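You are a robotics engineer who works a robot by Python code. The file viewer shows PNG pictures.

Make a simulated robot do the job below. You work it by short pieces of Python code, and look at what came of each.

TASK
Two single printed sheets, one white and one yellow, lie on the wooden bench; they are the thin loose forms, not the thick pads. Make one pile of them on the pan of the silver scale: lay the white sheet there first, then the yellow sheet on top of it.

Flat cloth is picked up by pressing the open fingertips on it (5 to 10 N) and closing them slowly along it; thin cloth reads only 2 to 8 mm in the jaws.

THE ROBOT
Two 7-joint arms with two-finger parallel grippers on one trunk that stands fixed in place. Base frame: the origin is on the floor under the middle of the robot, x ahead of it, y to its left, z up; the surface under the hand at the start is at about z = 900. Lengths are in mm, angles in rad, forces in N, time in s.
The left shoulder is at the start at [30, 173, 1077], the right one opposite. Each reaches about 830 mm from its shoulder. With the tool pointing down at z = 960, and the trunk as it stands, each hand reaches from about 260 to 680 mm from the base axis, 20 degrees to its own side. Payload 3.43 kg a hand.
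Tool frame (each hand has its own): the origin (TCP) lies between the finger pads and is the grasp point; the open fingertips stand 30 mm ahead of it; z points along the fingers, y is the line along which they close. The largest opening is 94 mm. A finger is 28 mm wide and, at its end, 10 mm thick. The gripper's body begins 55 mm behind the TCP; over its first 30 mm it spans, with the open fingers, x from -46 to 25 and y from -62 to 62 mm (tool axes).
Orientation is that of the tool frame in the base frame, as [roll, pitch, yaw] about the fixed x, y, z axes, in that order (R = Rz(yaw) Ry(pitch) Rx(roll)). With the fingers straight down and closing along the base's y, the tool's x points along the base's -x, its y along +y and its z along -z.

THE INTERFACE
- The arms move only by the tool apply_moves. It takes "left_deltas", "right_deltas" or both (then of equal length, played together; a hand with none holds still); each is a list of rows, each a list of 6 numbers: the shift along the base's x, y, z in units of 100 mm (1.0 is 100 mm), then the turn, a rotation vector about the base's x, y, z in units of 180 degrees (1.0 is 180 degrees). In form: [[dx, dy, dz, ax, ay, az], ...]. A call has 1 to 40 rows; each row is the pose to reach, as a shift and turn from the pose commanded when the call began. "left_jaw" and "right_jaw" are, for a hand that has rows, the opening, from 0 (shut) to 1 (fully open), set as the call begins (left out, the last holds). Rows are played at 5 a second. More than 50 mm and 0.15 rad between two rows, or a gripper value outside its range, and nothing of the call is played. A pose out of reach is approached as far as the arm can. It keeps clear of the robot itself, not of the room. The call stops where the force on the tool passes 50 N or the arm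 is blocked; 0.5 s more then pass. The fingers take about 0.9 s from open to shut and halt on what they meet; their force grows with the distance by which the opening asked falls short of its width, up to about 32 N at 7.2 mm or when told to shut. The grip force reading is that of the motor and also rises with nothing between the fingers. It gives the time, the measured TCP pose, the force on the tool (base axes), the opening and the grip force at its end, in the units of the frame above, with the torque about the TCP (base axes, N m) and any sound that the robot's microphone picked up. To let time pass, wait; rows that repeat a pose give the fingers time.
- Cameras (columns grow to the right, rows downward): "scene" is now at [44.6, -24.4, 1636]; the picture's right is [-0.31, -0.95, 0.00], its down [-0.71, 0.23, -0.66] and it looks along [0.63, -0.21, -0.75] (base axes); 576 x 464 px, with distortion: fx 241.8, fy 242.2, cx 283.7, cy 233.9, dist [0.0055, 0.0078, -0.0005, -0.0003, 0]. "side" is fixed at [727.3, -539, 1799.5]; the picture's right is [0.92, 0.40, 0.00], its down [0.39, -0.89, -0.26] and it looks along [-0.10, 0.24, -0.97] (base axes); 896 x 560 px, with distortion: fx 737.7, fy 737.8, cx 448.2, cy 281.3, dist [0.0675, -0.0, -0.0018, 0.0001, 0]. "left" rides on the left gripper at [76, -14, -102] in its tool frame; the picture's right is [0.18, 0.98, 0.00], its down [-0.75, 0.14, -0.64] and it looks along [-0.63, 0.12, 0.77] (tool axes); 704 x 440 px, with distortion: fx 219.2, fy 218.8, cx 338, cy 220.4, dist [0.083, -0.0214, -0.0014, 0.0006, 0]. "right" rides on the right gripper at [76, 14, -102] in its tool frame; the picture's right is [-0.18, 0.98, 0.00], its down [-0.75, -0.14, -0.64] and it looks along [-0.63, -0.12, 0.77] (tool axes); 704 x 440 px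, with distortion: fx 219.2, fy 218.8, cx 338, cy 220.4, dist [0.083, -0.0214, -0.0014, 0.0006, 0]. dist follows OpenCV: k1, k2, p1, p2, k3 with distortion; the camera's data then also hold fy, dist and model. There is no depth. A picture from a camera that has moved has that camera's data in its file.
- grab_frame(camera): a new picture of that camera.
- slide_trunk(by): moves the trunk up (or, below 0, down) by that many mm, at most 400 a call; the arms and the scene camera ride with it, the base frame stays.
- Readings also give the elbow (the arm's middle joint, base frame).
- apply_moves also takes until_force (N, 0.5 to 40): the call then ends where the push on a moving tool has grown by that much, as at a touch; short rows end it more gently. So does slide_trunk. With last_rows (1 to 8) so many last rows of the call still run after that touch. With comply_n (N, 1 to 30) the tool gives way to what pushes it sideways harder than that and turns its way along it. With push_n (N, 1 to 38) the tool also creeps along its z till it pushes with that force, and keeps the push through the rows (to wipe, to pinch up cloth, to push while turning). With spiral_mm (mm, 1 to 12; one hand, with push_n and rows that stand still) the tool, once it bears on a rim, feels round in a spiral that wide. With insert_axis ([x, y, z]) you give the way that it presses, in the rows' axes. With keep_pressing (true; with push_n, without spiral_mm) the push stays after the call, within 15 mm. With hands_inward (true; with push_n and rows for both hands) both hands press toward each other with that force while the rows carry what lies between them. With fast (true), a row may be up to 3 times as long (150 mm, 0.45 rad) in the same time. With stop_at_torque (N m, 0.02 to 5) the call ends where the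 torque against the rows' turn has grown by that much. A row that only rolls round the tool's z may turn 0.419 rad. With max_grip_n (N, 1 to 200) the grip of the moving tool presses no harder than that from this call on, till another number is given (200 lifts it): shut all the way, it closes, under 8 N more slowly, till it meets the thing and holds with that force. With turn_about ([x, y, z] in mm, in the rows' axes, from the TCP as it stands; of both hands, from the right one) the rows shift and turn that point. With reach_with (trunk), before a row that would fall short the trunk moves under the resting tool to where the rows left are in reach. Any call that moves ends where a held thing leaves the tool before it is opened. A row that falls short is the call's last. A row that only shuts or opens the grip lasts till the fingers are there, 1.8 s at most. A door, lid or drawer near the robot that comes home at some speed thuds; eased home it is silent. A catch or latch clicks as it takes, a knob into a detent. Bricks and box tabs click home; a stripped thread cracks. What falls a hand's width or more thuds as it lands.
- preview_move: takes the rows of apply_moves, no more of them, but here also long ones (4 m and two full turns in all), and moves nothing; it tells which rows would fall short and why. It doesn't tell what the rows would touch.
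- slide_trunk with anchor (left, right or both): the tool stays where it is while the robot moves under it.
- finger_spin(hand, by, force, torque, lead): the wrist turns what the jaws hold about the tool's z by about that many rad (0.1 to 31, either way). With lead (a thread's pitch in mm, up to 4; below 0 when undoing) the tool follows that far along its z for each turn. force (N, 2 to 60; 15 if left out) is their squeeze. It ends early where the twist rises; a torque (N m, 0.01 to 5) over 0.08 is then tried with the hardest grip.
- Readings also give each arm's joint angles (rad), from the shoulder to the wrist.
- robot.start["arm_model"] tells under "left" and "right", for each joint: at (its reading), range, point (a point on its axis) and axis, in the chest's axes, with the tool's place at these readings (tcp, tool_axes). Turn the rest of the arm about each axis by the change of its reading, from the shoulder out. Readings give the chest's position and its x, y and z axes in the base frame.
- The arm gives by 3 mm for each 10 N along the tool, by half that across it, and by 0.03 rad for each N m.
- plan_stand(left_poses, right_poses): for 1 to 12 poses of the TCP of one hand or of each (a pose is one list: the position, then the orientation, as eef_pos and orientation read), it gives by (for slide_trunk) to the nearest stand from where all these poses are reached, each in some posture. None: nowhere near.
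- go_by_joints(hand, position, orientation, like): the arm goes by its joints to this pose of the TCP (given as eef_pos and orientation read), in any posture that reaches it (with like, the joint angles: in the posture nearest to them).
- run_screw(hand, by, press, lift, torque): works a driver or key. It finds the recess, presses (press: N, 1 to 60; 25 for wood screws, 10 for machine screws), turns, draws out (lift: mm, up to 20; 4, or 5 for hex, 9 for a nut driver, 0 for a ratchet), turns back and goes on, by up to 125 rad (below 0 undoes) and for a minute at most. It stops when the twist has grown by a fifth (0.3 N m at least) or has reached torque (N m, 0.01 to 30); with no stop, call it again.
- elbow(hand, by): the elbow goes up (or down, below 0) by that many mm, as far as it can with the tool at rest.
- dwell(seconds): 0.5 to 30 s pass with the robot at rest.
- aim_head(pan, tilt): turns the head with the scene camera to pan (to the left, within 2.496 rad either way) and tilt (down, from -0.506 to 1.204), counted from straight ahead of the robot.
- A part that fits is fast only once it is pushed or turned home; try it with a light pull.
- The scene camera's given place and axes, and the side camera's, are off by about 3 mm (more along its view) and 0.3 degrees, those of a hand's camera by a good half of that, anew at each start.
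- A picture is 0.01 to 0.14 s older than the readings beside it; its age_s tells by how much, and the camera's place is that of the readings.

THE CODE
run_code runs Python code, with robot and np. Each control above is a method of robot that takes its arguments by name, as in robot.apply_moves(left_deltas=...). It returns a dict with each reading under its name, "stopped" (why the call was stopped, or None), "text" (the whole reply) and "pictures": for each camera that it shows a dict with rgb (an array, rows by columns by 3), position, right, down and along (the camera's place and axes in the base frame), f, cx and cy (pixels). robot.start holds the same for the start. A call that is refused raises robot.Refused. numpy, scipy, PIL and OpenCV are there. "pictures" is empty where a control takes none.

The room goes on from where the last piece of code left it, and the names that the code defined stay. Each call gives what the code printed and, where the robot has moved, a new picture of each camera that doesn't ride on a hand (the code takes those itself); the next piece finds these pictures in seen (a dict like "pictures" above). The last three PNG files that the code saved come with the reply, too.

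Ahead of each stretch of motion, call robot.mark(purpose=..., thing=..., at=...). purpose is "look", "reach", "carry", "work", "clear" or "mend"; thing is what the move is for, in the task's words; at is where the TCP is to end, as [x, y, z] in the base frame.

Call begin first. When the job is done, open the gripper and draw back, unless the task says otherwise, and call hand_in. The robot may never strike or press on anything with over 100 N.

Request:
begin()

```text
The code runs in /workdir/runs/start0.
time: 0.0
left_eef_pos: [470.9, -4.2, 1120.3]
left_orientation: [3.142, -0.001, 3.141]
left_ft_force: [-0.4, 0.3, 0.5]
left_moment: [0.04, 0.03, 0.03]
left_grip_width: 93.8
left_grip_force: 0.0
left_joint angles: [-0.559, 0.621, -0.063, 1.302, -0.272, 1.4, 0.578]
left_elbow: [214.0, 148.5, 1341.8]
right_eef_pos: [322.7, -411.9, 1192.9]
right_orientation: [-3.141, 0.001, -3.141]
right_ft_force: [-0.2, -0.7, -0.6]
right_moment: [0.0, 0.0, 0.0]
right_grip_width: 93.8
right_grip_force: 0.0
right_joint angles: [0.37, -0.051, 0.002, 1.538, -0.326, 1.525, -0.375]
right_elbow: [48.7, -291.9, 1377.7]
trunk travel left (down, up): [-194.0, 216.0]
chest position: [-0.6, -0.3, 1076.8]
chest axes: [[1.0, 0.0004, 0.0], [-0.0004, 1.0, 0.0], [0.0, 0.0, 1.0]]
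head pan, tilt: [-0.318, 0.845]
at 0 s; pictures: scene, side
```

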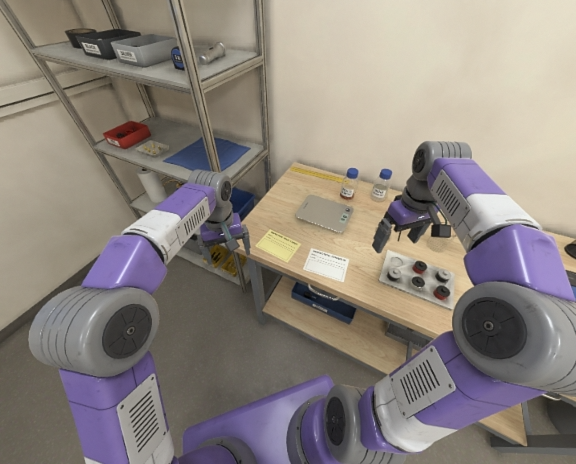

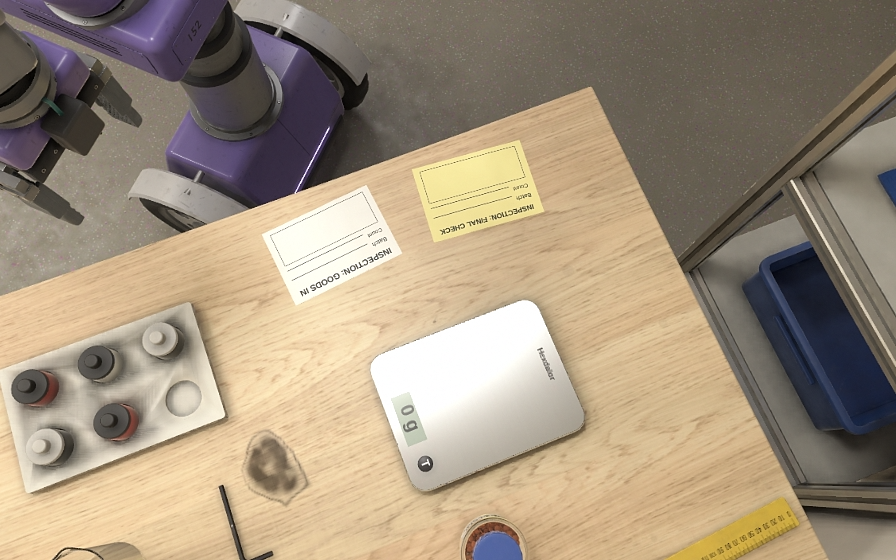

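```python
import cv2, json
from PIL import Image
print(robot.start.keys())
print(robot.start['arm_model'])
P={}
for c in ['scene','side','left','right']:
    r=robot.grab_frame(camera=c)
    p=r['pictures'][c]
    P[c]=p
    print(c,{k:v for k,v in p.items() if k!='rgb'})
Image.fromarray(P['side']['rgb']).resize((1792,1120),Image.LANCZOS).save('side.png')
Image.fromarray(P['scene']['rgb']).crop((220,140,460,340)).resize((1440,1200),Image.LANCZOS).save('scene.png')
Image.fromarray(np.vstack([P['left']['rgb'],P['right']['rgb']])).resize((1056,1320),Image.LANCZOS).save('hands.png')
print([m for m in dir(robot) if not m.startswith('_')])
```

```text
dict_keys(['stopped', 'text', 'time', 'left_eef_pos', 'left_orientation', 'left_ft_force', 'left_moment', 'left_grip_width', 'left_grip_force', 'left_joint angles', 'left_elbow', 'right_eef_pos', 'right_orientation', 'right_ft_force', 'right_moment', 'right_grip_width', 'right_grip_force', 'right_joint angles', 'right_elbow', 'trunk travel left (down, up)', 'chest position', 'chest axes', 'head pan, tilt', 'pictures', 'arm_model'])
{'left': {'at': [-0.55938, 0.62081, -0.06213, 1.30184, -0.27262, 1.40028, 0.57701], 'range': [[-2.25147, 2.25147], [-1.46608, 2.05949], [-2.56563, 2.56563], [0.03491, 2.56563], [-2.86234, 2.86234], [-2.00713, 2.00713], [-3.00197, 3.00197]], 'point': [[30.0, 119.2, -148.5], [30.0, 173.4, 0.0], [77.7, 172.4, 84.1], [214.6, 150.2, 265.7], [303.3, 103.9, 283.2], [470.5, -4.8, 248.9], [470.5, -4.8, 178.9]], 'axis': [[0.0, 0.3429, 0.9394], [0.5306, 0.7962, -0.2906], [-0.4931, 0.0111, -0.8699], [0.4867, 0.8323, -0.2653], [-0.8262, 0.5373, 0.1697], [0.5452, 0.8383, 0.0], [0.0, 0.0, 1.0]], 'slides': [False, False, False, False, False, False, False], 'tcp': [470.5, -4.8, 43.9], 'tool_axes': [[-1.0, -0.0004, 0.0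], [-0.0004, 1.0, 0.0], [0.0, 0.0, -1.0]]}, 'right': {'at': [0.37036, -0.05009, 0.00087, 1.53816, -0.32568, 1.52489, -0.37577], 'range': [[-2.25147, 2.25147], [-1.46608, 2.05949], [-2.56563, 2.56563], [0.03491, 2.56563], [-2.86234, 2.86234], [-2.00713, 2.00713], [-3.00197, 3.00197]], 'point': [[30.0, -119.2, -148.5], [30.0, -173.4, 0.0], [25.5, -204.9, 91.3], [48.0, -291.0, 301.8], [133.8, -337.0, 331.0], [321.9, -411.2, 321.7], [321.9, -411.2, 251.7]], 'axis': [[0.0, 0.3429, -0.9394], [0.362, 0.8757, 0.3196], [-0.0466, -0.3255, 0.9444], [0.3611, 0.876, 0.3197], [0.9294, -0.3664, -0.0458], [0.3668, 0.9303, 0.0002], [0.0001, 0.0002, -1.0]], 'slides': [False, False, False, False, False, False, False], 'tcp': [321.9, -411.1, 116.7], 'tool_axes': [[-1.0, -0.0003, -0.0001], [-0.0003, 1.0, 0.0002], [0.0001, 0.0002, -1.0]]}}
scene {'position': array([  44.6,  -24.4, 1636. ]), 'right': array([-0.3114, -0.9503,  0.    ]), 'down': array([-0.7109,  0.233 , -0.6635]), 'along': array([ 0.6305, -0.2066, -0.7481]), 'f': 241.8, 'cx': 283.7, 'cy': 233.9, 'fy': 242.2, 'dist': array([ 0.0055,  0.0078, -0.0005, -0.0003,  0.    ]), 'model': 'radial', 'age_s': 0.025}
side {'position': array([ 727.3, -539. , 1799.5]), 'right': array([0.9161, 0.401 , 0.    ]), 'down': array([ 0.3875, -0.8852, -0.2572]), 'along': array([-0.1032,  0.2356, -0.9664]), 'f': 737.7, 'cx': 448.2, 'cy': 281.3, 'fy': 737.8, 'dist': array([ 0.0675, -0.    , -0.0018,  0.0001,  0.    ]), 'model': 'radial', 'age_s': 0.124}
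left {'position': array([ 392.5,  -17.8, 1222.6]), 'right': array([-0.1843,  0.9829, -0.0021]), 'down': array([0.7542, 0.1428, 0.641 ]), 'along': array([ 0.6303,  0.1166, -0.7675]), 'f': 219.2, 'cx': 338.0, 'cy': 220.4, 'fy': 218.8, 'dist': array([ 0.083 , -0.0214, -0.0014,  0.0006,  0.    ]), 'model': 'radial', 'age_s': 0.034}
right {'position': array([ 245.7, -397.2, 1296.2]), 'right': array([1.820e-01, 9.833e-01, 1.000e-04]), 'down': array([ 0.7533, -0.1395,  0.6426]), 'along': array([ 0.632 , -0.1169, -0.7662]), 'f': 219.2, 'cx': 338.0, 'cy': 220.4, 'fy': 218.8, 'dist': array([ 0.083 , -0.0214, -0.0014,  0.0006,  0.    ]), 'model': 'radial', 'age_s': 0.035}
['Refused', 'start']
at 0 s; pictures: side.png, scene.png, hands.png
```

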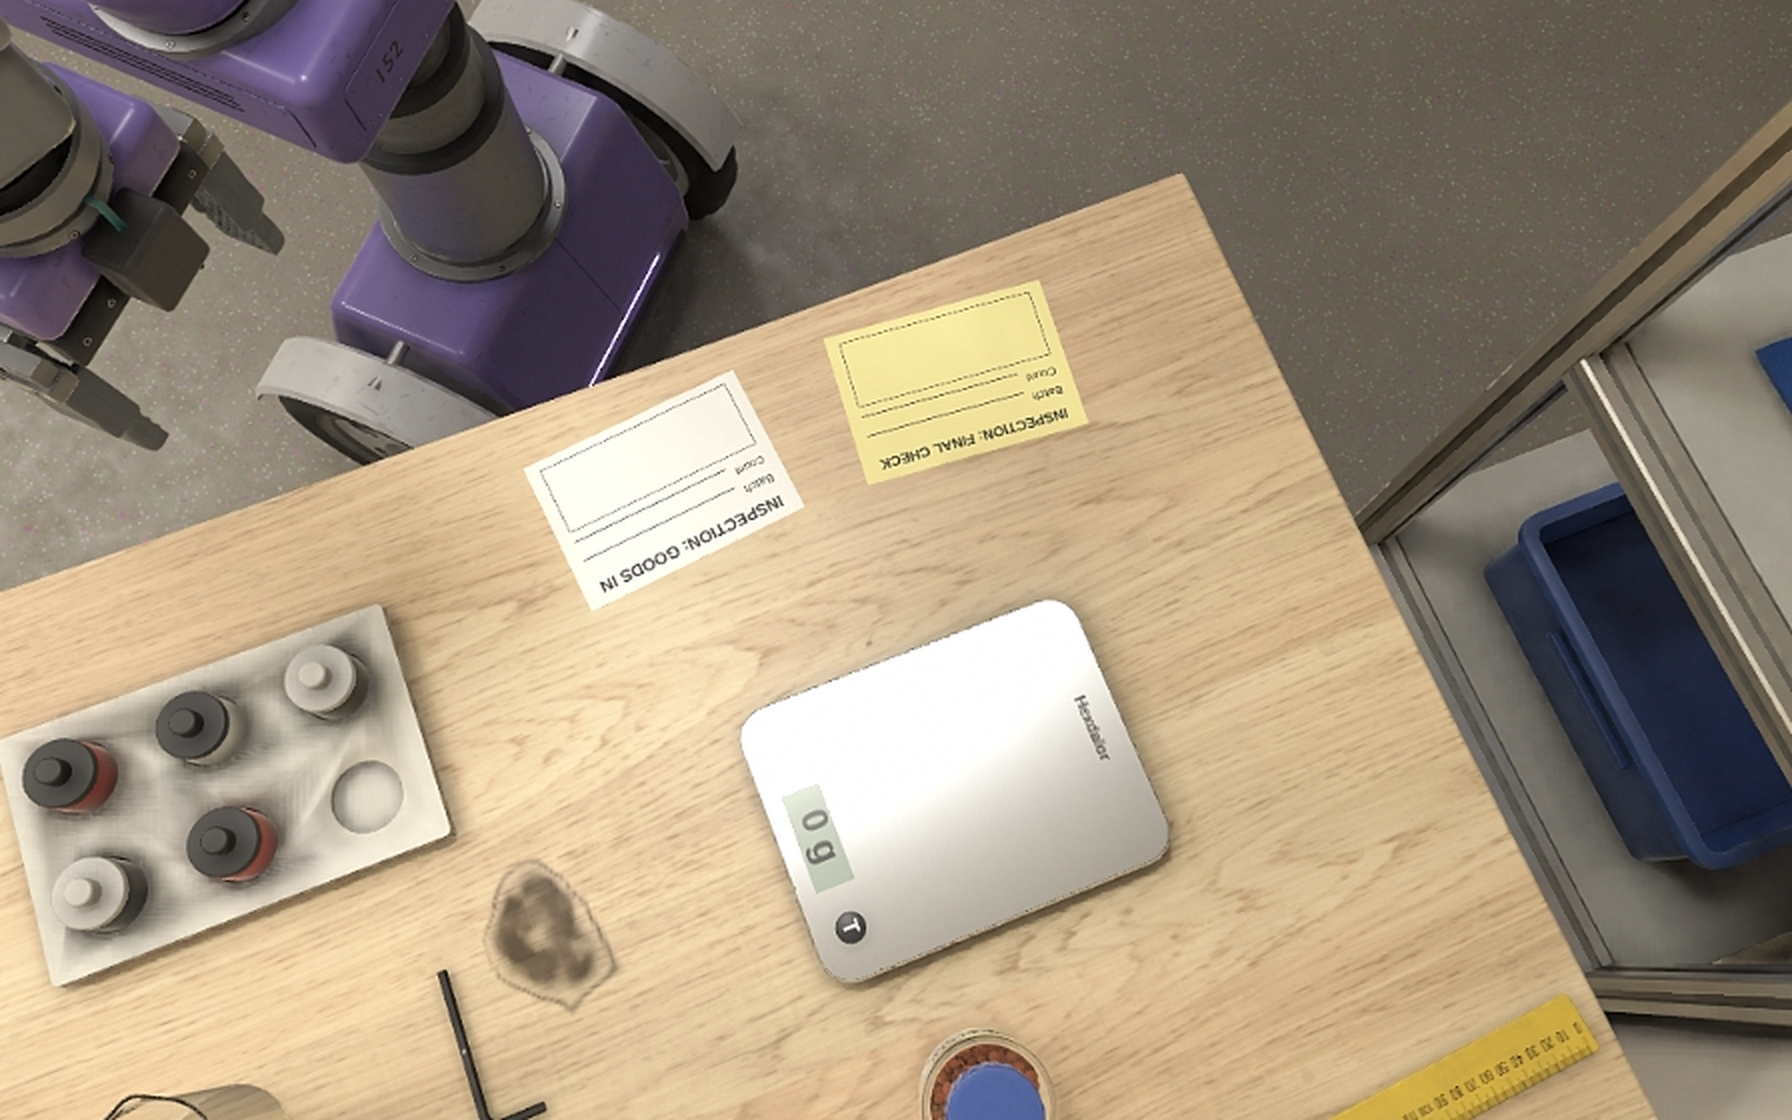

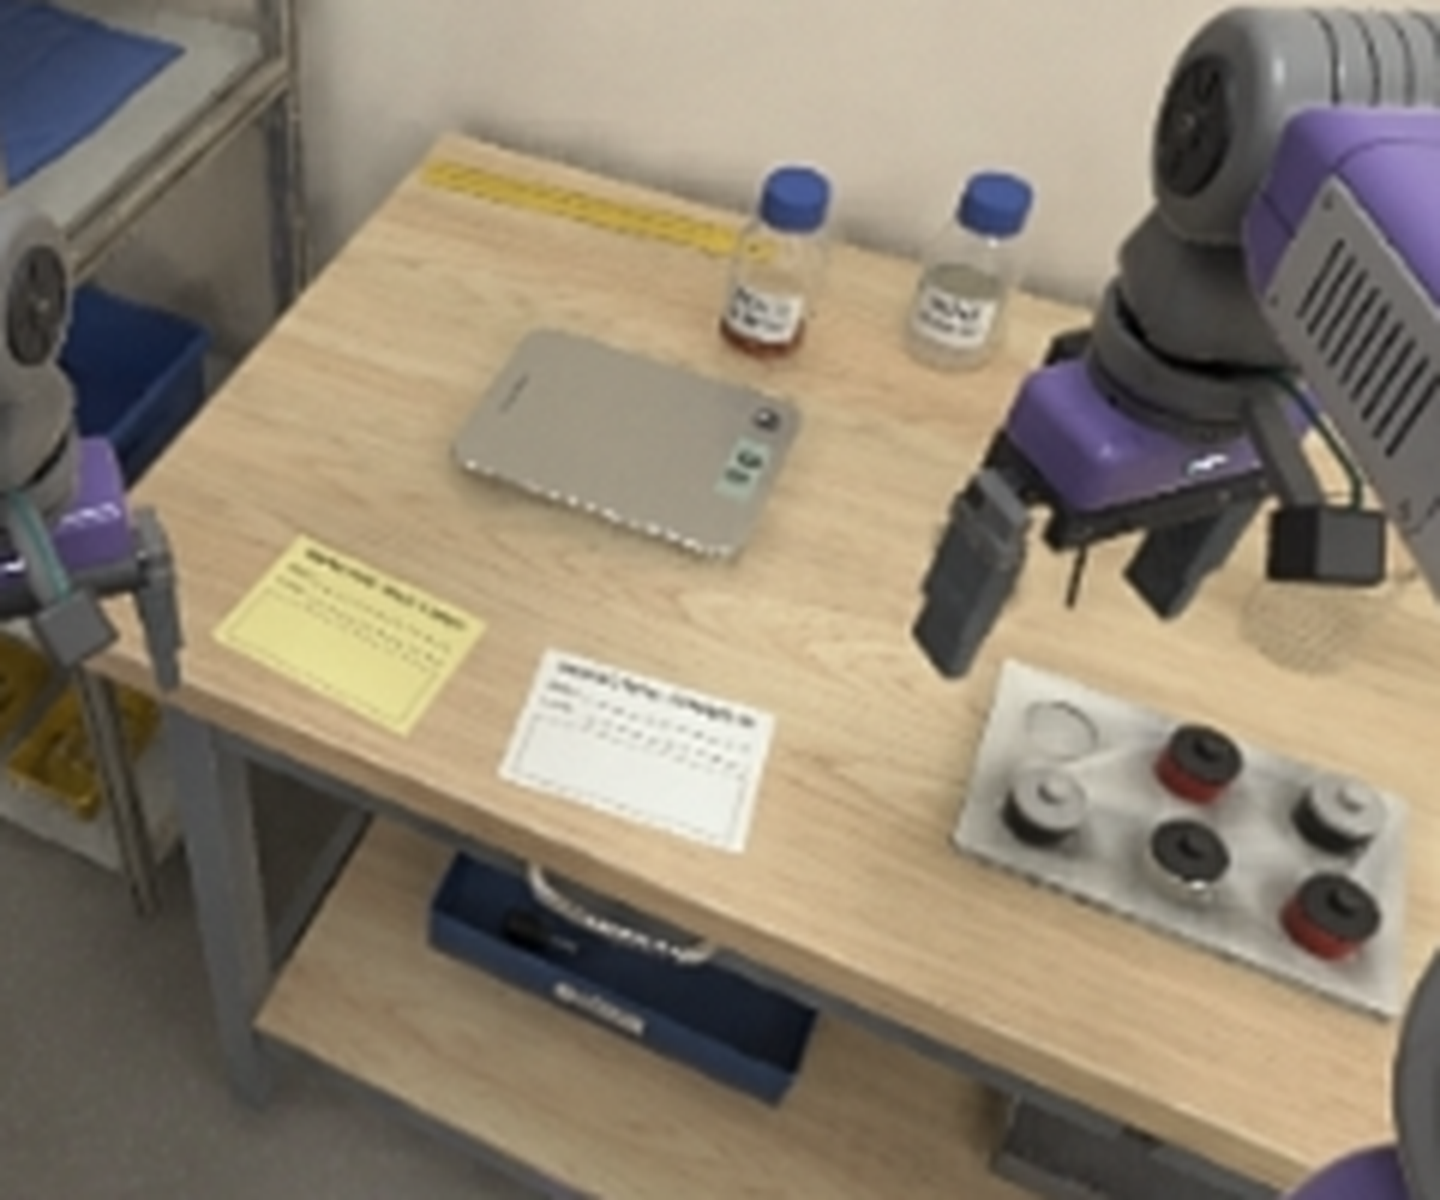

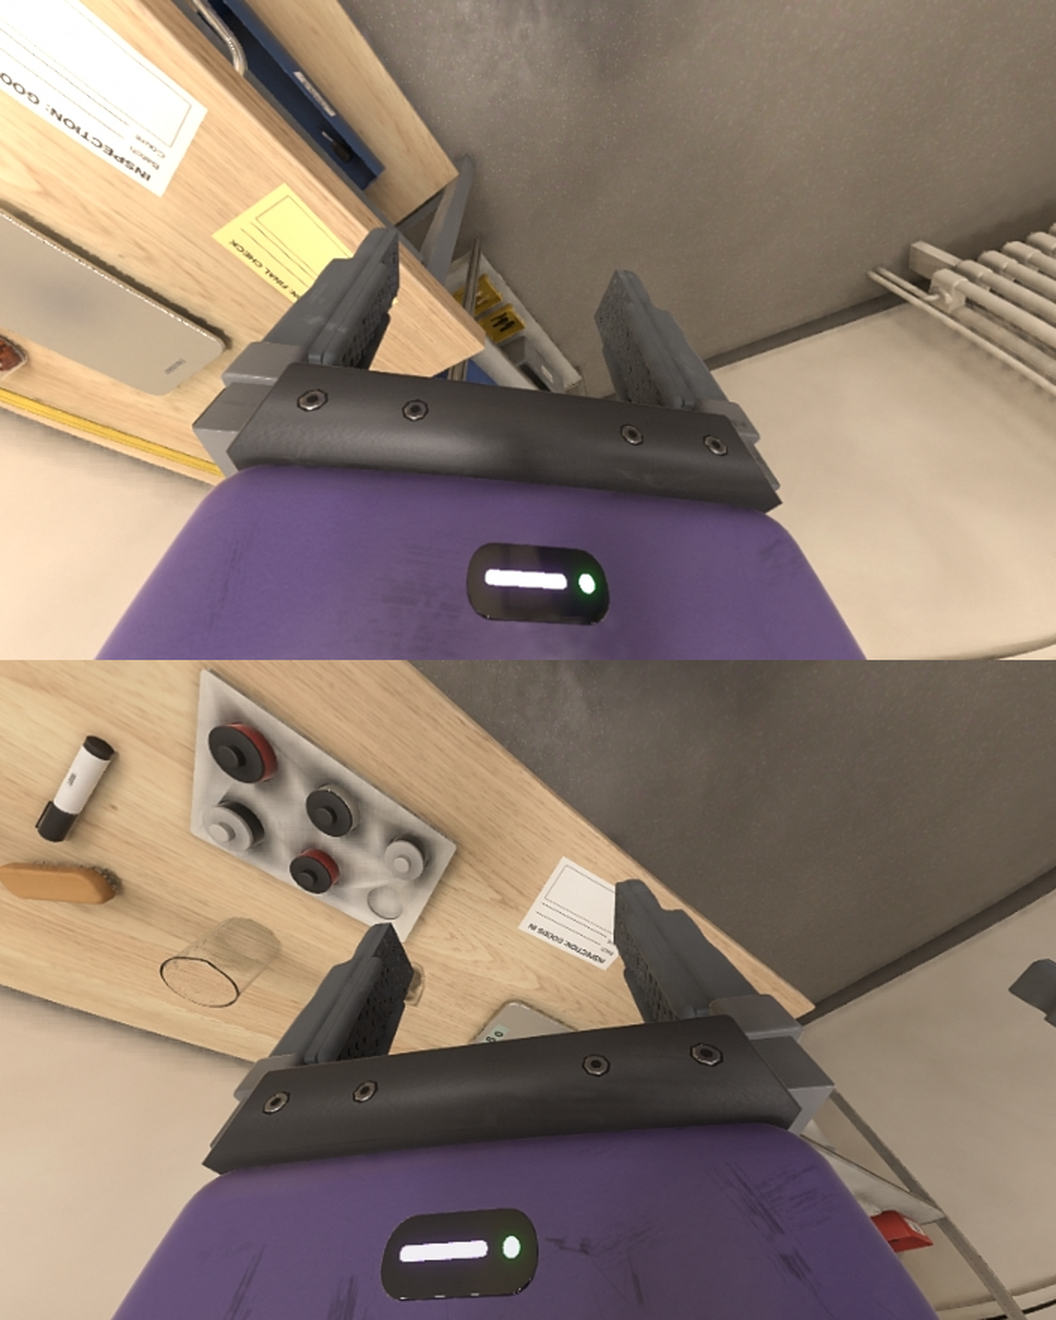

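```python
from scipy.spatial.transform import Rotation as Rot
np.set_printoptions(precision=2,suppress=True)
def K(p): return np.array([[p['f'],0,p['cx']],[0,p['fy'],p['cy']],[0,0,1.]])
def Rc(p): return np.array([p['right'],p['down'],p['along']])
def ray(p,uv):
    n=cv2.undistortPointsIter(np.array(uv,float).reshape(1,1,2),K(p),np.array(p['dist'],float),None,None,(3,100,1e-9)).ravel()
    d=Rc(p).T@np.array([n[0],n[1],1]); return d/np.linalg.norm(d)
def onz(p,uv,z):
    d=ray(p,uv); o=np.array(p['position']); return o+d*(z-o[2])/d[2]
def proj(p,X):
    X=np.array(X,float).reshape(-1,3); c=(X-p['position'])@Rc(p).T
    return cv2.projectPoints(c,np.zeros(3),np.zeros(3),K(p),np.array(p['dist'],float))[0].reshape(-1,2)
def tri(obs):
    A=np.zeros((3,3));b=np.zeros(3)
    for p,uv in obs:
        d=ray(p,uv);M=np.eye(3)-np.outer(d,d);A+=M;b+=M@p['position']
    X=np.linalg.solve(A,b)
    return X,[np.round(proj(p,X)[0]-np.array(uv),1) for p,uv in obs]
S=lambda u,v:((u+.5)/2-.5,(v+.5)/2-.5)
C=lambda u,v:((u+.5)/6-.5+220,(v+.5)/6-.5+140)
L=lambda u,v:((u+.5)/1.5-.5,(v+.5)/1.5-.5)
R_=lambda u,v:((u+.5)/1.5-.5,(v-660+.5)/1.5-.5)
sd,sc,lf,rt=P['side'],P['scene'],P['left'],P['right']
pts={
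'w_nearR':[(sd,S(523,468)),(sc,C(741,852)),(rt,R_(562,857))],
'w_nearL':[(sd,S(733,370)),(sc,C(498,771)),(lf,L(207,110))],
'w_farL':[(sd,S(804,506)),(sc,C(549,648)),(lf,L(162,196)),(rt,R_(607,970))],
'w_farR':[(sd,S(592,610)),(sc,C(776,714)),(rt,R_(520,927))],
'y_nearR':[(sd,S(824,338)),(sc,C(404,737)),(lf,L(285,183))],
'y_nearL':[(sd,S(1039,280)),(sc,C(212,634))],
'y_farL':[(sd,S(1089,423)),(sc,C(301,535))],
'y_farR':[(sd,S(869,484)),(sc,C(489,623)),(lf,L(213,235))],
'corner':[(sd,S(1184,174)),(lf,L(485,347)),(rt,R_(815,1007))],
'T':[(sd,S(850,927)),(sc,C(766,419))],
}
for k,o in pts.items():
    print(k,*tri(o),onz(sd,o[0][1],900))
for uv in [(0,590),(400,452),(600,383),(1184,174),(1655,1119)]: print(onz(sd,S(*uv),900))
```

```text
w_nearR [ 388.09 -356.93  898.72] [array([ 1.2, -0.2]), array([1. , 0.8]), array([0.9, 1.5])] [ 387.29 -358.02  900.  ]
w_nearL [ 481.72 -241.95  901.98] [array([ 0.6, -1.3]), array([0.7, 0.8]), array([0.5, 3.1])] [ 481.13 -243.29  900.  ]
w_farL [ 561.24 -306.77  899.93] [array([ 0.2, -1.7]), array([0.4, 0.6]), array([1. , 1.6]), array([-0.8,  0.6])] [ 561.93 -308.97  900.  ]
w_farR [ 469.36 -421.62  898.08] [array([ 1.2, -1.1]), array([0.5, 0.9]), array([-0.3,  1.5])] [ 469.16 -423.78  900.  ]
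y_nearR [ 525.98 -197.4   899.6 ] [array([ 0.3, -0.9]), array([0.7, 0.3]), array([1. , 1.6])] [ 526.18 -198.98  900.  ]
y_nearL [ 640.74 -103.57  901.87] [array([ 1.1, -0.8]), array([0.4, 0.2])] [ 639.69 -104.39  900.  ]
y_farL [ 708.29 -182.78  900.34] [array([ 1.1, -0.8]), array([0.4, 0.2])] [ 707.37 -184.25  900.  ]
y_farR [ 593.6  -278.07  899.51] [array([ 0. , -0.5]), array([0.5, 0.5]), array([0.6, 1.8])] [ 593.9  -278.91  900.  ]
corner [697.91   9.32 894.4 ] [array([-1. , -0.6]), array([0.7, 0.9]), array([-1.4, -0.1])] [699.63   5.57 900.  ]
T [ 697.26 -532.43  917.91] [array([ 2. , -1.2]), array([0.6, 0.1])] [ 695.03 -534.45  900.  ]
[ 134.4  -556.47  900.  ]
[ 311.26 -379.89  900.  ]
[ 406.17 -286.27  900.  ]
[699.63   5.57 900.  ]
[1150.09 -445.21  900.  ]
at 0 s; pictures: none, as the robot has not moved
```

```python
def edgefit(p,a,b,n=40,w=4,ch=None):
    img=p['rgb'].astype(float)
    from scipy.ndimage import map_coordinates as mc
    a=np.array(a,float);b=np.array(b,float);t=(b-a)/np.linalg.norm(b-a);nn=np.array([-t[1],t[0]])
    out=[]
    s=np.arange(-w,w+.01,.1)
    for f in np.linspace(.08,.92,n):
        q=a+(b-a)*f; Q=q+s[:,None]*nn
        v=np.stack([mc(img[...,c],[Q[:,1],Q[:,0]],order=1,mode='nearest') for c in range(3)],1)
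        d=v[-8:].mean(0)-v[:8].mean(0)
        g=(v-v[:8].mean(0))@d/(d@d+1e-9)
        i=np.argmax(g>.5); out.append(q+s[i]*nn)
    return np.array(out)
def line3(p,uvs,z):
    X=np.array([onz(p,u,z)[:2] for u in uvs])
    for _ in range(3):
        c=X.mean(0);d=np.linalg.svd(X-c)[2][0];r=(X-c)@np.array([-d[1],d[0]])
        X=X[np.abs(r)<=max(2*r.std(),.2)]
    return c,d
c,d=line3(sd,edgefit(sd,S(620,377),S(1184,174)),900); print(c,d)
c2,d2=line3(sd,edgefit(sd,S(0,590),S(340,473)),900); print(c2,d2)
e=np.append((c-c2)/np.linalg.norm(c-c2),0); m=np.array([e[1],-e[0],0]); Z=np.array([0,0,1.])
O=np.array([c[0],c[1]+1.5,0]); O=O+e*((np.array([406,-286,0])-O)@e)
print(e,m,O)
def B(X): X=np.array(X,float); return np.stack([(X-O)@e,(X-O)@m,X[...,2]],-1)
def W(a,b,z): return O+a*e+b*m+z*Z
for k,o in pts.items(): print(k,B(tri(o)[0]),B(onz(sd,o[0][1],900)+[0,1.5,0]))
for nm,a,b in [('near',(770,706),(1030,603)),('left',(1078,620),(1166,815)),('far',(1150,862),(870,978)),('right',(825,962),(742,750))]:
    cc,dd=line3(sd,edgefit(sd,S(*a),S(*b),w=3),917); print(nm,B(np.append(cc,917)+[0,1.5,0]),np.degrees(np.arctan2(np.append(dd,0)@m,np.append(dd,0)@e)))
for uv in [(818,785),(855,880),(850,927),(1090,730)]: print(B(onz(sd,S(*uv),917)+[0,1.5,0]))
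def Rt(tilt,yaw=0,sg=-1):
    # tilt: degrees below level; yaw about Z from inward normal; sg=-1: tool y down/outward
    t=np.radians(tilt); Rz=Rot.from_euler('z',yaw,degrees=True).as_matrix(); mm=Rz@m
    z=mm*np.cos(t)-Z*np.sin(t); y=sg*(mm*np.sin(t)+Z*np.cos(t)); return np.column_stack([np.cross(y,z),y,z])
AM=robot.start['arm_model']['right']
def fk(q,chest=np.array([-.6,-.3,1076.8])):
    R=np.eye(3);t=np.zeros(3);ps=[]
    for i in range(7):
        p=np.array(AM['point'][i]);a=np.array(AM['axis'][i]);a=a/np.linalg.norm(a)
        ps.append(R@p+t+chest)
        Ri=Rot.from_rotvec(a*(q[i]-AM['at'][i])).as_matrix()
        t=R@(p-Ri@p)+t;R=R@Ri
    return R@np.array(AM['tcp'])+t+chest,R@np.array(AM['tool_axes']).T,np.array(ps)
from scipy.optimize import least_squares
rng=np.array(AM['range'])
def ik(X,R,q0,chest=np.array([-.6,-.3,1076.8])):
    def f(q):
        x,r,_=fk(q,chest); return np.r_[(x-X),300*Rot.from_matrix(r@R.T).as_rotvec(),2*(q-q0)]
    s=least_squares(f,np.clip(q0,rng[:,0]+1e-3,rng[:,1]-1e-3),bounds=(rng[:,0],rng[:,1])); return s.x,np.linalg.norm(s.fun[:6])
from scipy.spatial.transform import Slerp
for sg in (-1,1):
    q=np.array(robot.start['right_joint angles']);X0,R0,_=fk(q)
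    for nm,X,R in [('press',W(16,98,930),Rt(90,0,sg)),('drag',W(16,35,930),Rt(90,0,sg)),('pre',W(16,-80,900),Rt(0,0,sg)),('pinch',W(16,-42,900),Rt(0,0,sg)),('lift',W(30,0,990),Rt(10,0,sg)),('place',W(110,235,950),Rt(30,0,sg)),('press',W(216,98,930),Rt(90,0,sg)),('pre',W(216,-80,900),Rt(0,0,sg))]:
        sl=Slerp([0,1],Rot.from_matrix([R0,R]))
        for f in np.linspace(0,1,11)[1:]: q,er=ik(X0+(X-X0)*f,sl(f).as_matrix(),q)
        X0,R0=X,R; ps=fk(q)[2]; print(sg,nm,q,round(er,1),ps[3],ps[5])
```

```text
[ 555.36 -136.14] [0.71 0.71]
[ 210.06 -482.32] [0.71 0.71]
[0.71 0.71 0.  ] [ 0.71 -0.71  0.  ] [ 405.19 -285.19    0.  ]
w_nearR [-62.87  38.55 898.72] [-63.14  37.69 900.  ]
w_nearL [ 84.66  23.64 901.98] [ 84.36  23.11 900.  ]
w_farL [ 94.92 125.72 899.93] [ 94.92 126.71 900.  ]
w_farR [-51.28 141.78 898.08] [-51.89 142.1  900.  ]
y_nearR [147.46  23.52 899.6 ] [147.55  23.71 900.  ]
y_nearL [294.94  38.51 901.87] [294.68  37.29 900.  ]
y_farL [286.56 142.27 900.34] [285.93 141.6  900.  ]
y_farR [138.1  128.36 899.51] [138.78 128.11 900.  ]
corner [415.24  -0.74 894.4 ] [414.86   2.06 900.  ]
T [ 31.22 381.39 917.91] [ 29.27 380.18 900.  ]
near [116.06 242.15 917.  ] -0.046078338778719904
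left [224.45 325.74 917.  ] 90.13844458719362
far [121.23 410.79 917.  ] -179.93087571827556
right [  7.18 327.04 917.  ] -90.36487984280895
[ 41.07 297.51 917.  ]
[ 41.82 356.98 917.  ]
[ 29.64 380.67 917.  ]
[204.57 326.38 917.  ]
-1 press [ 0.35  0.59  0.08  1.56 -0.48  0.94 -0.8 ] 0.0 [ 227.21 -324.24 1285.23] [ 485.94 -343.1  1135.  ]
-1 drag [ 0.29  0.47  0.07  1.83 -0.52  0.82 -0.66] 0.0 [ 201.59 -311.88 1314.48] [ 441.33 -298.61 1135.  ]
-1 pre [-0.36  1.25 -0.13  2.46 -1.92  1.95  1.91] 0.0 [ 328.5   -97.1  1176.35] [214.71 -72.6  900.08]
-1 pinch [-0.32  1.2  -0.22  2.42 -2.06  1.88  1.85] 0.0 [ 329.73 -117.94 1186.02] [241.61 -99.43 900.08]
-1 lift [-0.36  0.68 -0.25  2.5  -2.18  1.53  1.43] 0.0 [ 247.42 -182.97 1316.83] [ 283.45 -121.39 1025.66]
-1 place [-0.04  0.87 -0.31  1.51 -1.95  0.65  0.71] 0.0 [ 297.36 -235.53 1248.88] [ 523.57 -247.91 1052.55]
-1 press [ 0.14  1.11  0.37  0.77 -0.7   1.36 -0.58] 0.0 [ 332.24 -240.63 1171.89] [ 627.16 -201.5  1135.  ]
-1 pre [-0.65  1.33 -0.19  1.79 -1.78  1.63  1.34] 0.0 [ 289.68  -10.74 1181.35] [355.95  69.   900.07]
1 press [ 0.12  0.6  -0.25  1.56 -0.24  0.89  2.18] 0.0 [ 238.44 -290.13 1295.85] [ 485.82 -343.02 1135.  ]
1 drag [ 0.01  0.49 -0.28  1.83 -0.3   0.77  2.31] 0.0 [ 210.53 -277.14 1325.25] [ 441.21 -298.53 1135.  ]
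1 pre [-1.58  2.   -0.83  2.46  1.6  -0.45  2.15] 0.1 [  54.1   145.98 1027.49] [214.68 -72.69 899.97]
1 pinch [-1.44  2.05 -0.94  2.42  1.35 -0.45  2.37] 0.0 [  94.69  137.14 1010.86] [241.61 -99.43 899.92]
1 lift [-1.27  1.57 -1.29  2.5   0.7  -0.51  2.39] 0.0 [ 158.17  108.62 1171.38] [ 283.43 -121.37 1025.51]
1 place [-0.53  1.3  -1.26  1.51  0.35 -0.03  2.24] 0.0 [ 318.02  -78.9  1190.57] [ 523.52 -247.87 1052.43]
1 press [-0.26  1.2  -0.83  0.77  0.43  1.3   2.14] 0.0 [ 335.07 -153.94 1183.62] [ 627.04 -201.41 1135.  ]
1 pre [-1.55  2.06 -1.36  1.94  0.37  0.32  3.  ] 69.0 [  70.69  143.78 1024.48] [352.02  54.34 972.32]
at 0 s; pictures: none, as the robot has not moved
```

```python
from scipy.interpolate import PchipInterpolator, CubicSpline
cur={'X':np.array(robot.start['right_eef_pos'],float),'R':Rot.from_euler('xyz',robot.start['right_orientation']).as_matrix()}
def row(X,R): return list(np.r_[(np.array(X)-cur['X'])/100,Rot.from_matrix(R@cur['R'].T).as_rotvec()/np.pi])
def prev(poses):
    r=robot.preview_move(right_deltas=[row(*p) for p in poses]); print(r['text']); return r
yw=5.7
r=prev([(W(18,103,970),Rt(90,yw)),(W(18,103,930),Rt(90,yw)),(W(18,35,930),Rt(90,yw)),(W(15,-10,970),Rt(70,yw)),(W(10,-85,940),Rt(30,yw)),(W(10,-80,900),Rt(0,yw)),(W(14,-42,900),Rt(0,yw)),(W(30,0,970),Rt(10,yw)),(W(125,265,950),Rt(30,0))])
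print(r.keys())
yw=-5.3
r=prev([(W(125,265,1000),Rt(45,0)),(W(214,103,970),Rt(90,yw)),(W(214,103,930),Rt(90,yw)),(W(214,35,930),Rt(90,0)),(W(214,-10,970),Rt(70,0)),(W(214,-85,940),Rt(30,0)),(W(214,-80,900),Rt(0,0)),(W(214,-42,900),Rt(0,0)),(W(200,0,970),Rt(10,0)),(W(125,265,950),Rt(30,0))])
Image.fromarray(P['right']['rgb']).crop((120,120,580,380)).resize((1840,1040),Image.LANCZOS).save('hands.png')
```

```text
right hand would fall short: row 5, 6, 7, 8 (row 5: joint 4 at its end (1 is at the shoulder); short by 38.0 mm and 0.349 rad; another posture of the arm reaches the last pose; with reach_with the robot looks for a place from which the rows are in reach)
dict_keys(['stopped', 'text', 'right hand would fall short', 'pictures'])
right hand would fall short: row 5, 6, 7, 8, 9, 10 (row 5: the arm would meet the other arm; short by 14.0 mm and 0.087 rad; another posture of the arm reaches the last pose; with reach_with the robot looks for a place from which the rows are in reach)
at 0 s; pictures: scene, side, hands.png
```

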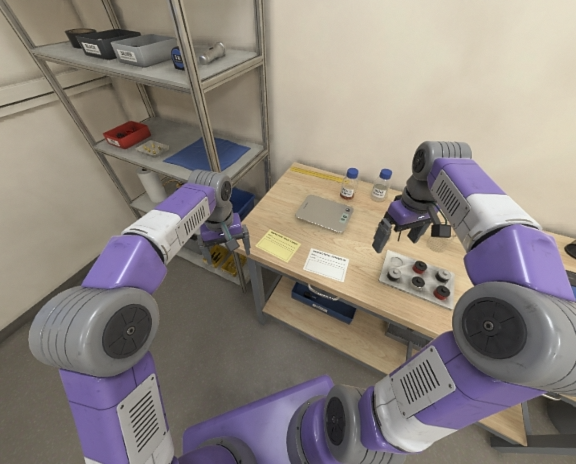

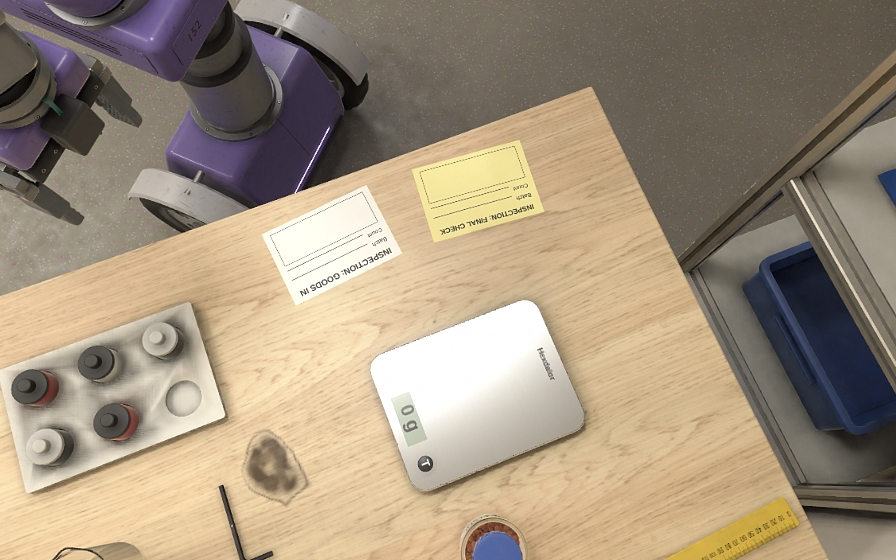

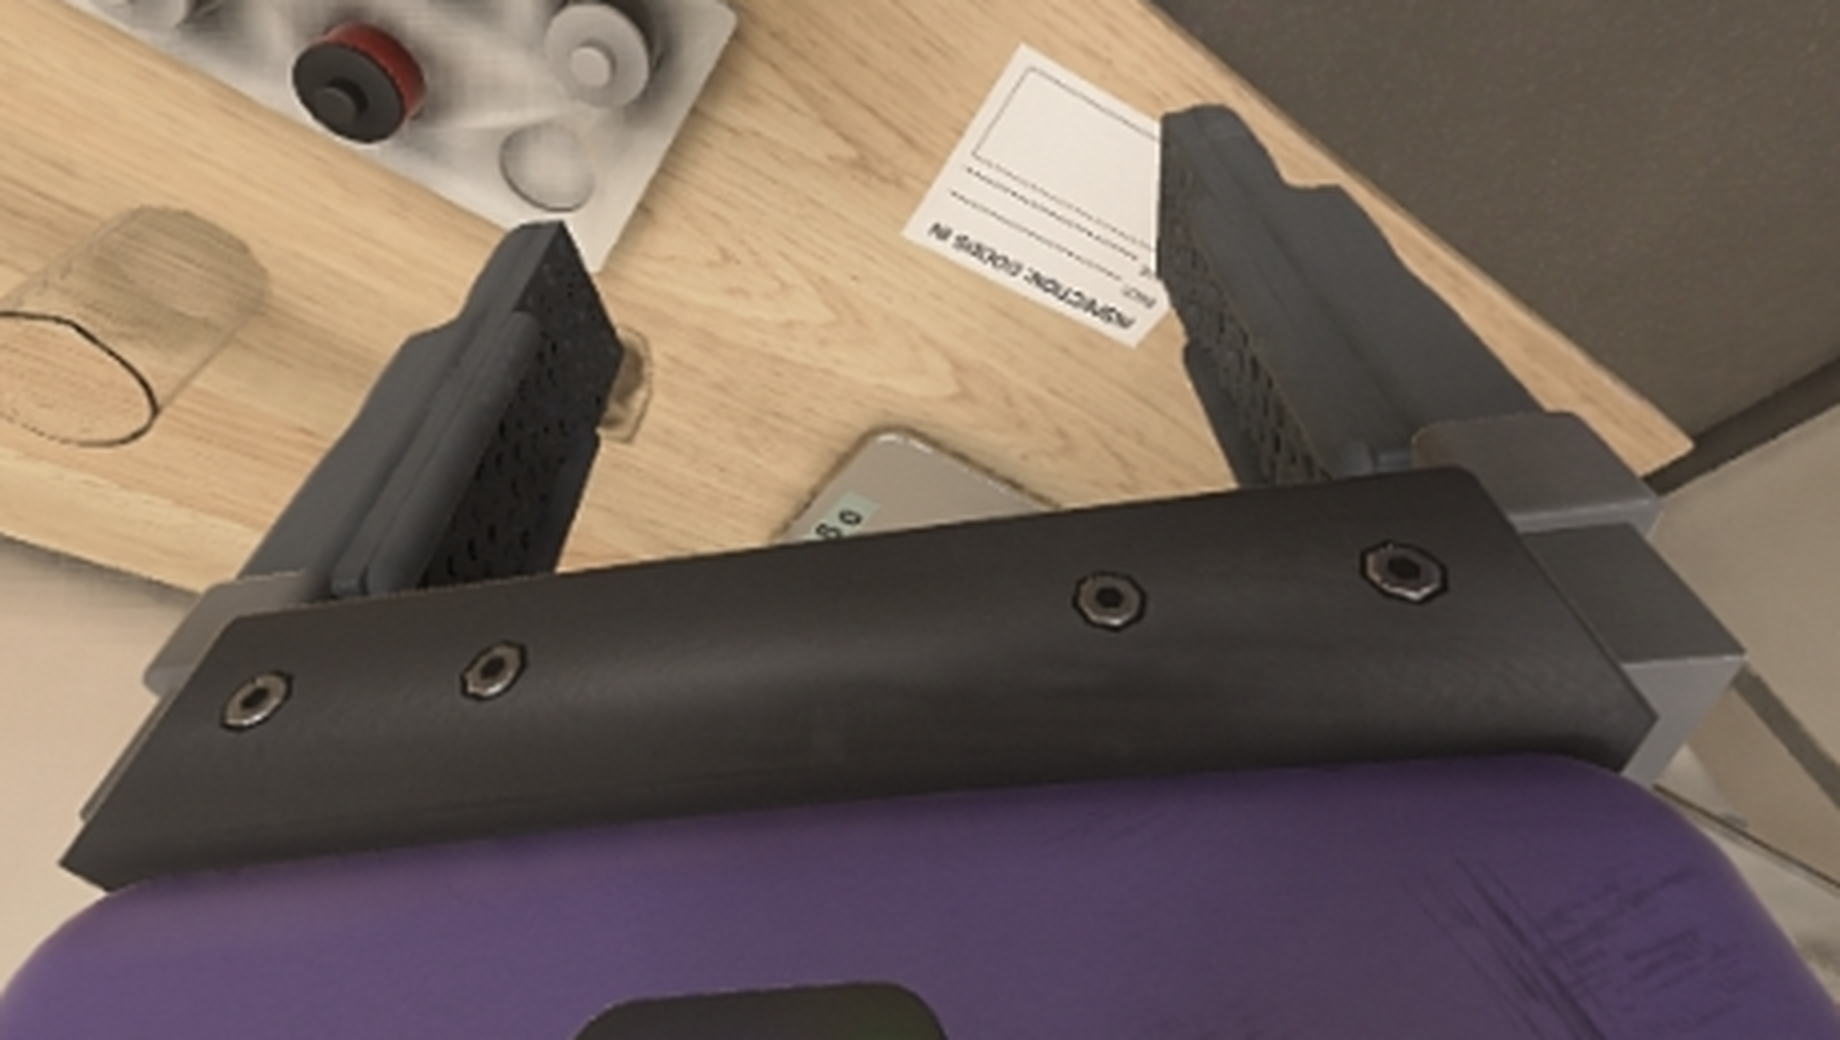

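```python
def seqw(a,yw=0): return [(W(18,103,970),Rt(90,5.7)),(W(18,103,930),Rt(90,5.7)),(W(a,35,930),Rt(90,yw)),(W(a,10,955),Rt(75,yw)),(W(a,-40,950),Rt(50,yw)),(W(a,-80,930),Rt(25,yw)),(W(a,-78,900),Rt(0,yw)),(W(a,-42,900),Rt(0,yw)),(W(a,-30,960),Rt(10,yw)),(W(125,245,990),Rt(30,0)),(W(125,265,950),Rt(30,0))]
def seqy(a,yw=0): return [(W(125,225,980),Rt(50,0)),(W(214,103,970),Rt(90,-5.3)),(W(214,103,930),Rt(90,-5.3))]+seqw(a,yw)[2:]
for dz in (0,100,150,200):
  for a in (18,45):
    q=np.array(robot.start['right_joint angles']);ch=np.array([-.6,-.3,1076.8+dz]);X0,R0,_=fk(q,ch);Q=[];E=[]
    for X,R in seqw(a)+seqy(205):
        sl=Slerp([0,1],Rot.from_matrix([R0,R]))
        for f in np.linspace(0,1,4)[1:]: q,er=ik(X0+(X-X0)*f,sl(f).as_matrix(),q,ch);Q.append(q);E.append(er)
        X0,R0=X,R
    Q=np.array(Q);print(dz,a,Q.min(0),Q.max(0),round(max(E),1))
    ps=[(X-dz*Z,R) for X,R in seqw(a)+seqy(205)]
    for lrow in ([0,0,0,0,0,0],[-1.5,3,0,0,0,0]):
        r=robot.preview_move(right_deltas=[row(*p) for p in ps],left_deltas=[lrow]*len(ps)); print('   ',lrow[:3],r['text'])
```

```text
0 18 [-0.59  0.1  -0.29  0.67 -2.25  0.62 -0.91] [ 0.37  1.31  0.41  2.57 -0.35  1.94  1.9 ] 15.3
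    [0, 0, 0] right hand would fall short: row 6, 7, 17, 18, 19, 20, 21, 22 (row 6: joint 4 at its end (1 is at the shoulder); short by 29.0 mm and 0.297 rad; another posture of the arm reaches the last pose; with reach_with the robot looks for a place from which the rows are in reach)
    [-1.5, 3, 0] right hand would fall short: row 6, 7, 8 (row 6: joint 4 at its end (1 is at the shoulder); short by 29.0 mm and 0.297 rad; another posture of the arm reaches the last pose; with reach_with the robot looks for a place from which the rows are in reach)
0 45 [-0.64  0.1  -0.39  0.67 -2.2   0.6  -0.91] [ 0.37  1.32  0.36  2.54 -0.35  1.8   1.85] 0.0
    [0, 0, 0] right hand would fall short: row 17, 18, 19, 20, 21, 22 (row 17: the arm would meet the other arm; short by 46.0 mm and 0.401 rad; another posture of the arm reaches the last pose; with reach_with the robot looks for a place from which the rows are in reach)
    [-1.5, 3, 0] every row is in reach
100 18 [-0.64  0.12 -0.47  0.76 -2.29  0.27 -0.86] [ 0.41  1.63  0.36  2.5  -0.35  1.86  2.  ] 0.1
    [0, 0, 0] right hand would fall short: row 17 (row 17: the arm would meet the other arm; short by 40.0 mm and 0.349 rad; another posture of the arm reaches the last pose; with reach_with the robot looks for a place from which the rows are in reach)
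    [-1.5, 3, 0] every row is in reach
100 45 [-0.7   0.12 -0.56  0.76 -2.23  0.33 -0.86] [ 0.41  1.65  0.31  2.42 -0.35  1.7   1.96] 0.1
    [0, 0, 0] right hand would fall short: row 17 (row 17: the arm would meet the other arm; short by 40.0 mm and 0.349 rad; another posture of the arm reaches the last pose; with reach_with the robot looks for a place from which the rows are in reach)
    [-1.5, 3, 0] every row is in reach
150 18 [-1.46  0.14 -1.37  0.69 -1.97 -1.01 -1.27] [0.42 2.06 0.07 2.42 1.71 1.18 1.66] 0.2
    [0, 0, 0] every row is in reach
    [-1.5, 3, 0] every row is in reach
150 45 [-1.48  0.14 -1.37  0.69 -1.97 -0.96 -1.31] [0.42 2.06 0.07 2.34 1.78 1.19 1.66] 0.2
    [0, 0, 0] every row is in reach
    [-1.5, 3, 0] every row is in reach
200 18 [-1.3   0.15 -1.36  1.   -0.67 -1.93 -3.  ] [ 0.52  2.06  0.89  2.31  1.93  1.11 -0.15] 72.6
    [0, 0, 0] every row is in reach
    [-1.5, 3, 0] every row is in reach
200 45 [-1.33  0.15 -1.36  1.   -0.67 -1.93 -3.  ] [0.52 2.06 0.89 2.24 1.94 1.11 0.02] 72.6
    [0, 0, 0] every row is in reach
    [-1.5, 3, 0] every row is in reach
at 0 s; pictures: scene, side
```

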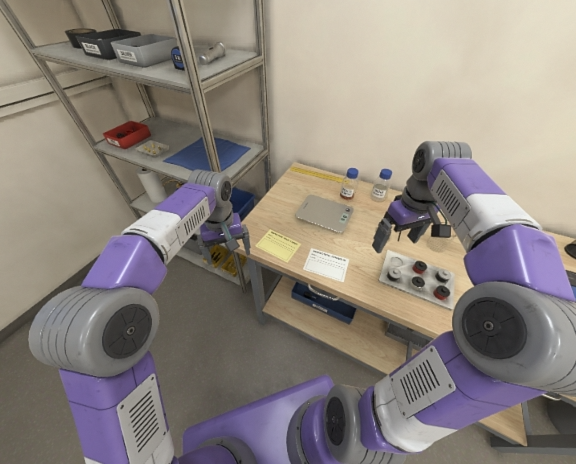

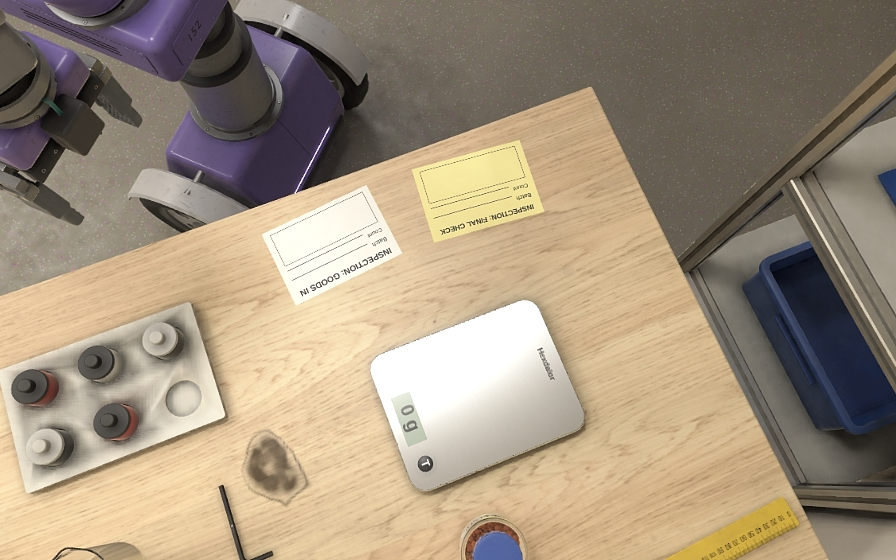

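```python
def sync(r):
    cur['X']=np.array(r['right_eef_pos'],float);cur['R']=Rot.from_euler('xyz',r['right_orientation']).as_matrix()
def show(r):
    R=Rot.from_euler('xyz',r['right_orientation']).as_matrix();z=R[:,2]
    print('t',r['time'],'stop',r['stopped'],'B',B(r['right_eef_pos']),'tilt',round(np.degrees(np.arctan2(-z[2],z@m)),1),'xaxis',np.array([R[:,0]@e,R[:,0]@m,R[2,0]])*57.3,'F',r['right_ft_force'],'w',r['right_grip_width'],r['right_grip_force'],'q',r['right_joint angles'],'chest',r['chest position'])
def path(wps,vmax=35,wmax=0.11,ease=True,nmin=2):
    Xs=np.array([cur['X']]+[w[0] for w in wps]); rv=np.array([np.zeros(3)]+[Rot.from_matrix(w[1]@cur['R'].T).as_rotvec() for w in wps])
    seg=np.maximum(np.linalg.norm(np.diff(Xs,axis=0),axis=1)/vmax,np.linalg.norm(np.diff(rv,axis=0),axis=1)/wmax)+1e-6
    s=np.r_[0,np.cumsum(seg)]; f=PchipInterpolator(s,np.c_[Xs,rv])
    n=max(nmin,int(np.ceil(s[-1]+(2 if ease else 0))))
    w=np.ones(n)
    if ease:
        for i,k in enumerate((1/3,2/3)):
            if i<n: w[i]=min(w[i],k);w[-1-i]=min(w[-1-i],k)
    u=np.cumsum(w)/w.sum()*s[-1]; V=f(np.minimum(u,s[-1]))
    return [list(np.r_[(v[:3]-cur['X'])/100,v[3:]/np.pi]) for v in V]
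def go(wps,vmax=35,wmax=0.11,ease=True,nmin=2,**kw):
    rows=path(wps,vmax,wmax,ease,nmin)
    t=robot.preview_move(right_deltas=rows)['text']
    if 'every row is in reach' not in t: raise RuntimeError(t)
    r=robot.apply_moves(right_deltas=rows,**kw)
    if r['stopped'] or 'push_n' in kw or 'until_force' in kw: sync(r)
    else: cur['X']=np.array(wps[-1][0],float);cur['R']=wps[-1][1]
    show(r); return r
def pic(c): return robot.grab_frame(camera=c)['pictures'][c]
def save(p,name,box=None,k=2):
    im=Image.fromarray(p['rgb'])
    if box: im=im.crop(box)
    im.resize((im.width*k,im.height*k),Image.LANCZOS).save(name)
lst=lambda X:[round(float(v),1) for v in X]
robot.mark(purpose='reach',thing='white sheet',at=lst(W(18,98.5,930)))
r=robot.slide_trunk(by=100,anchor='right'); show(r); sync(r)
r=go([(W(8,92,1010),Rt(90,3)),(W(18,98.5,943),Rt(90,5.7))],right_jaw=0.25)
p1=pic('right'); save(p1,'hand.png')
```

```text
t 2.1 stop None B [-148.6    29.59 1193.3 ] tilt 89.9 xaxis [-40.49 -40.54  -0.06] F [-0.1, 0.2, -0.9] w 93.8 0.0 q [0.471, -0.019, 0.002, 1.822, -0.335, 1.196, -0.367] chest [-1.3, -0.7, 1176.5]
t 5.1 stop None B [ 18.12  98.89 943.7 ] tilt 90.0 xaxis [-57.     5.89   0.29] F [0.2, 0.0, -0.2] w 23.3 0.0 q [0.379, 0.759, 0.044, 1.569, -0.536, 0.77, -0.855] chest [-1.4, -0.7, 1176.1]
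at 5 s; pictures: scene, side, hand.png
```

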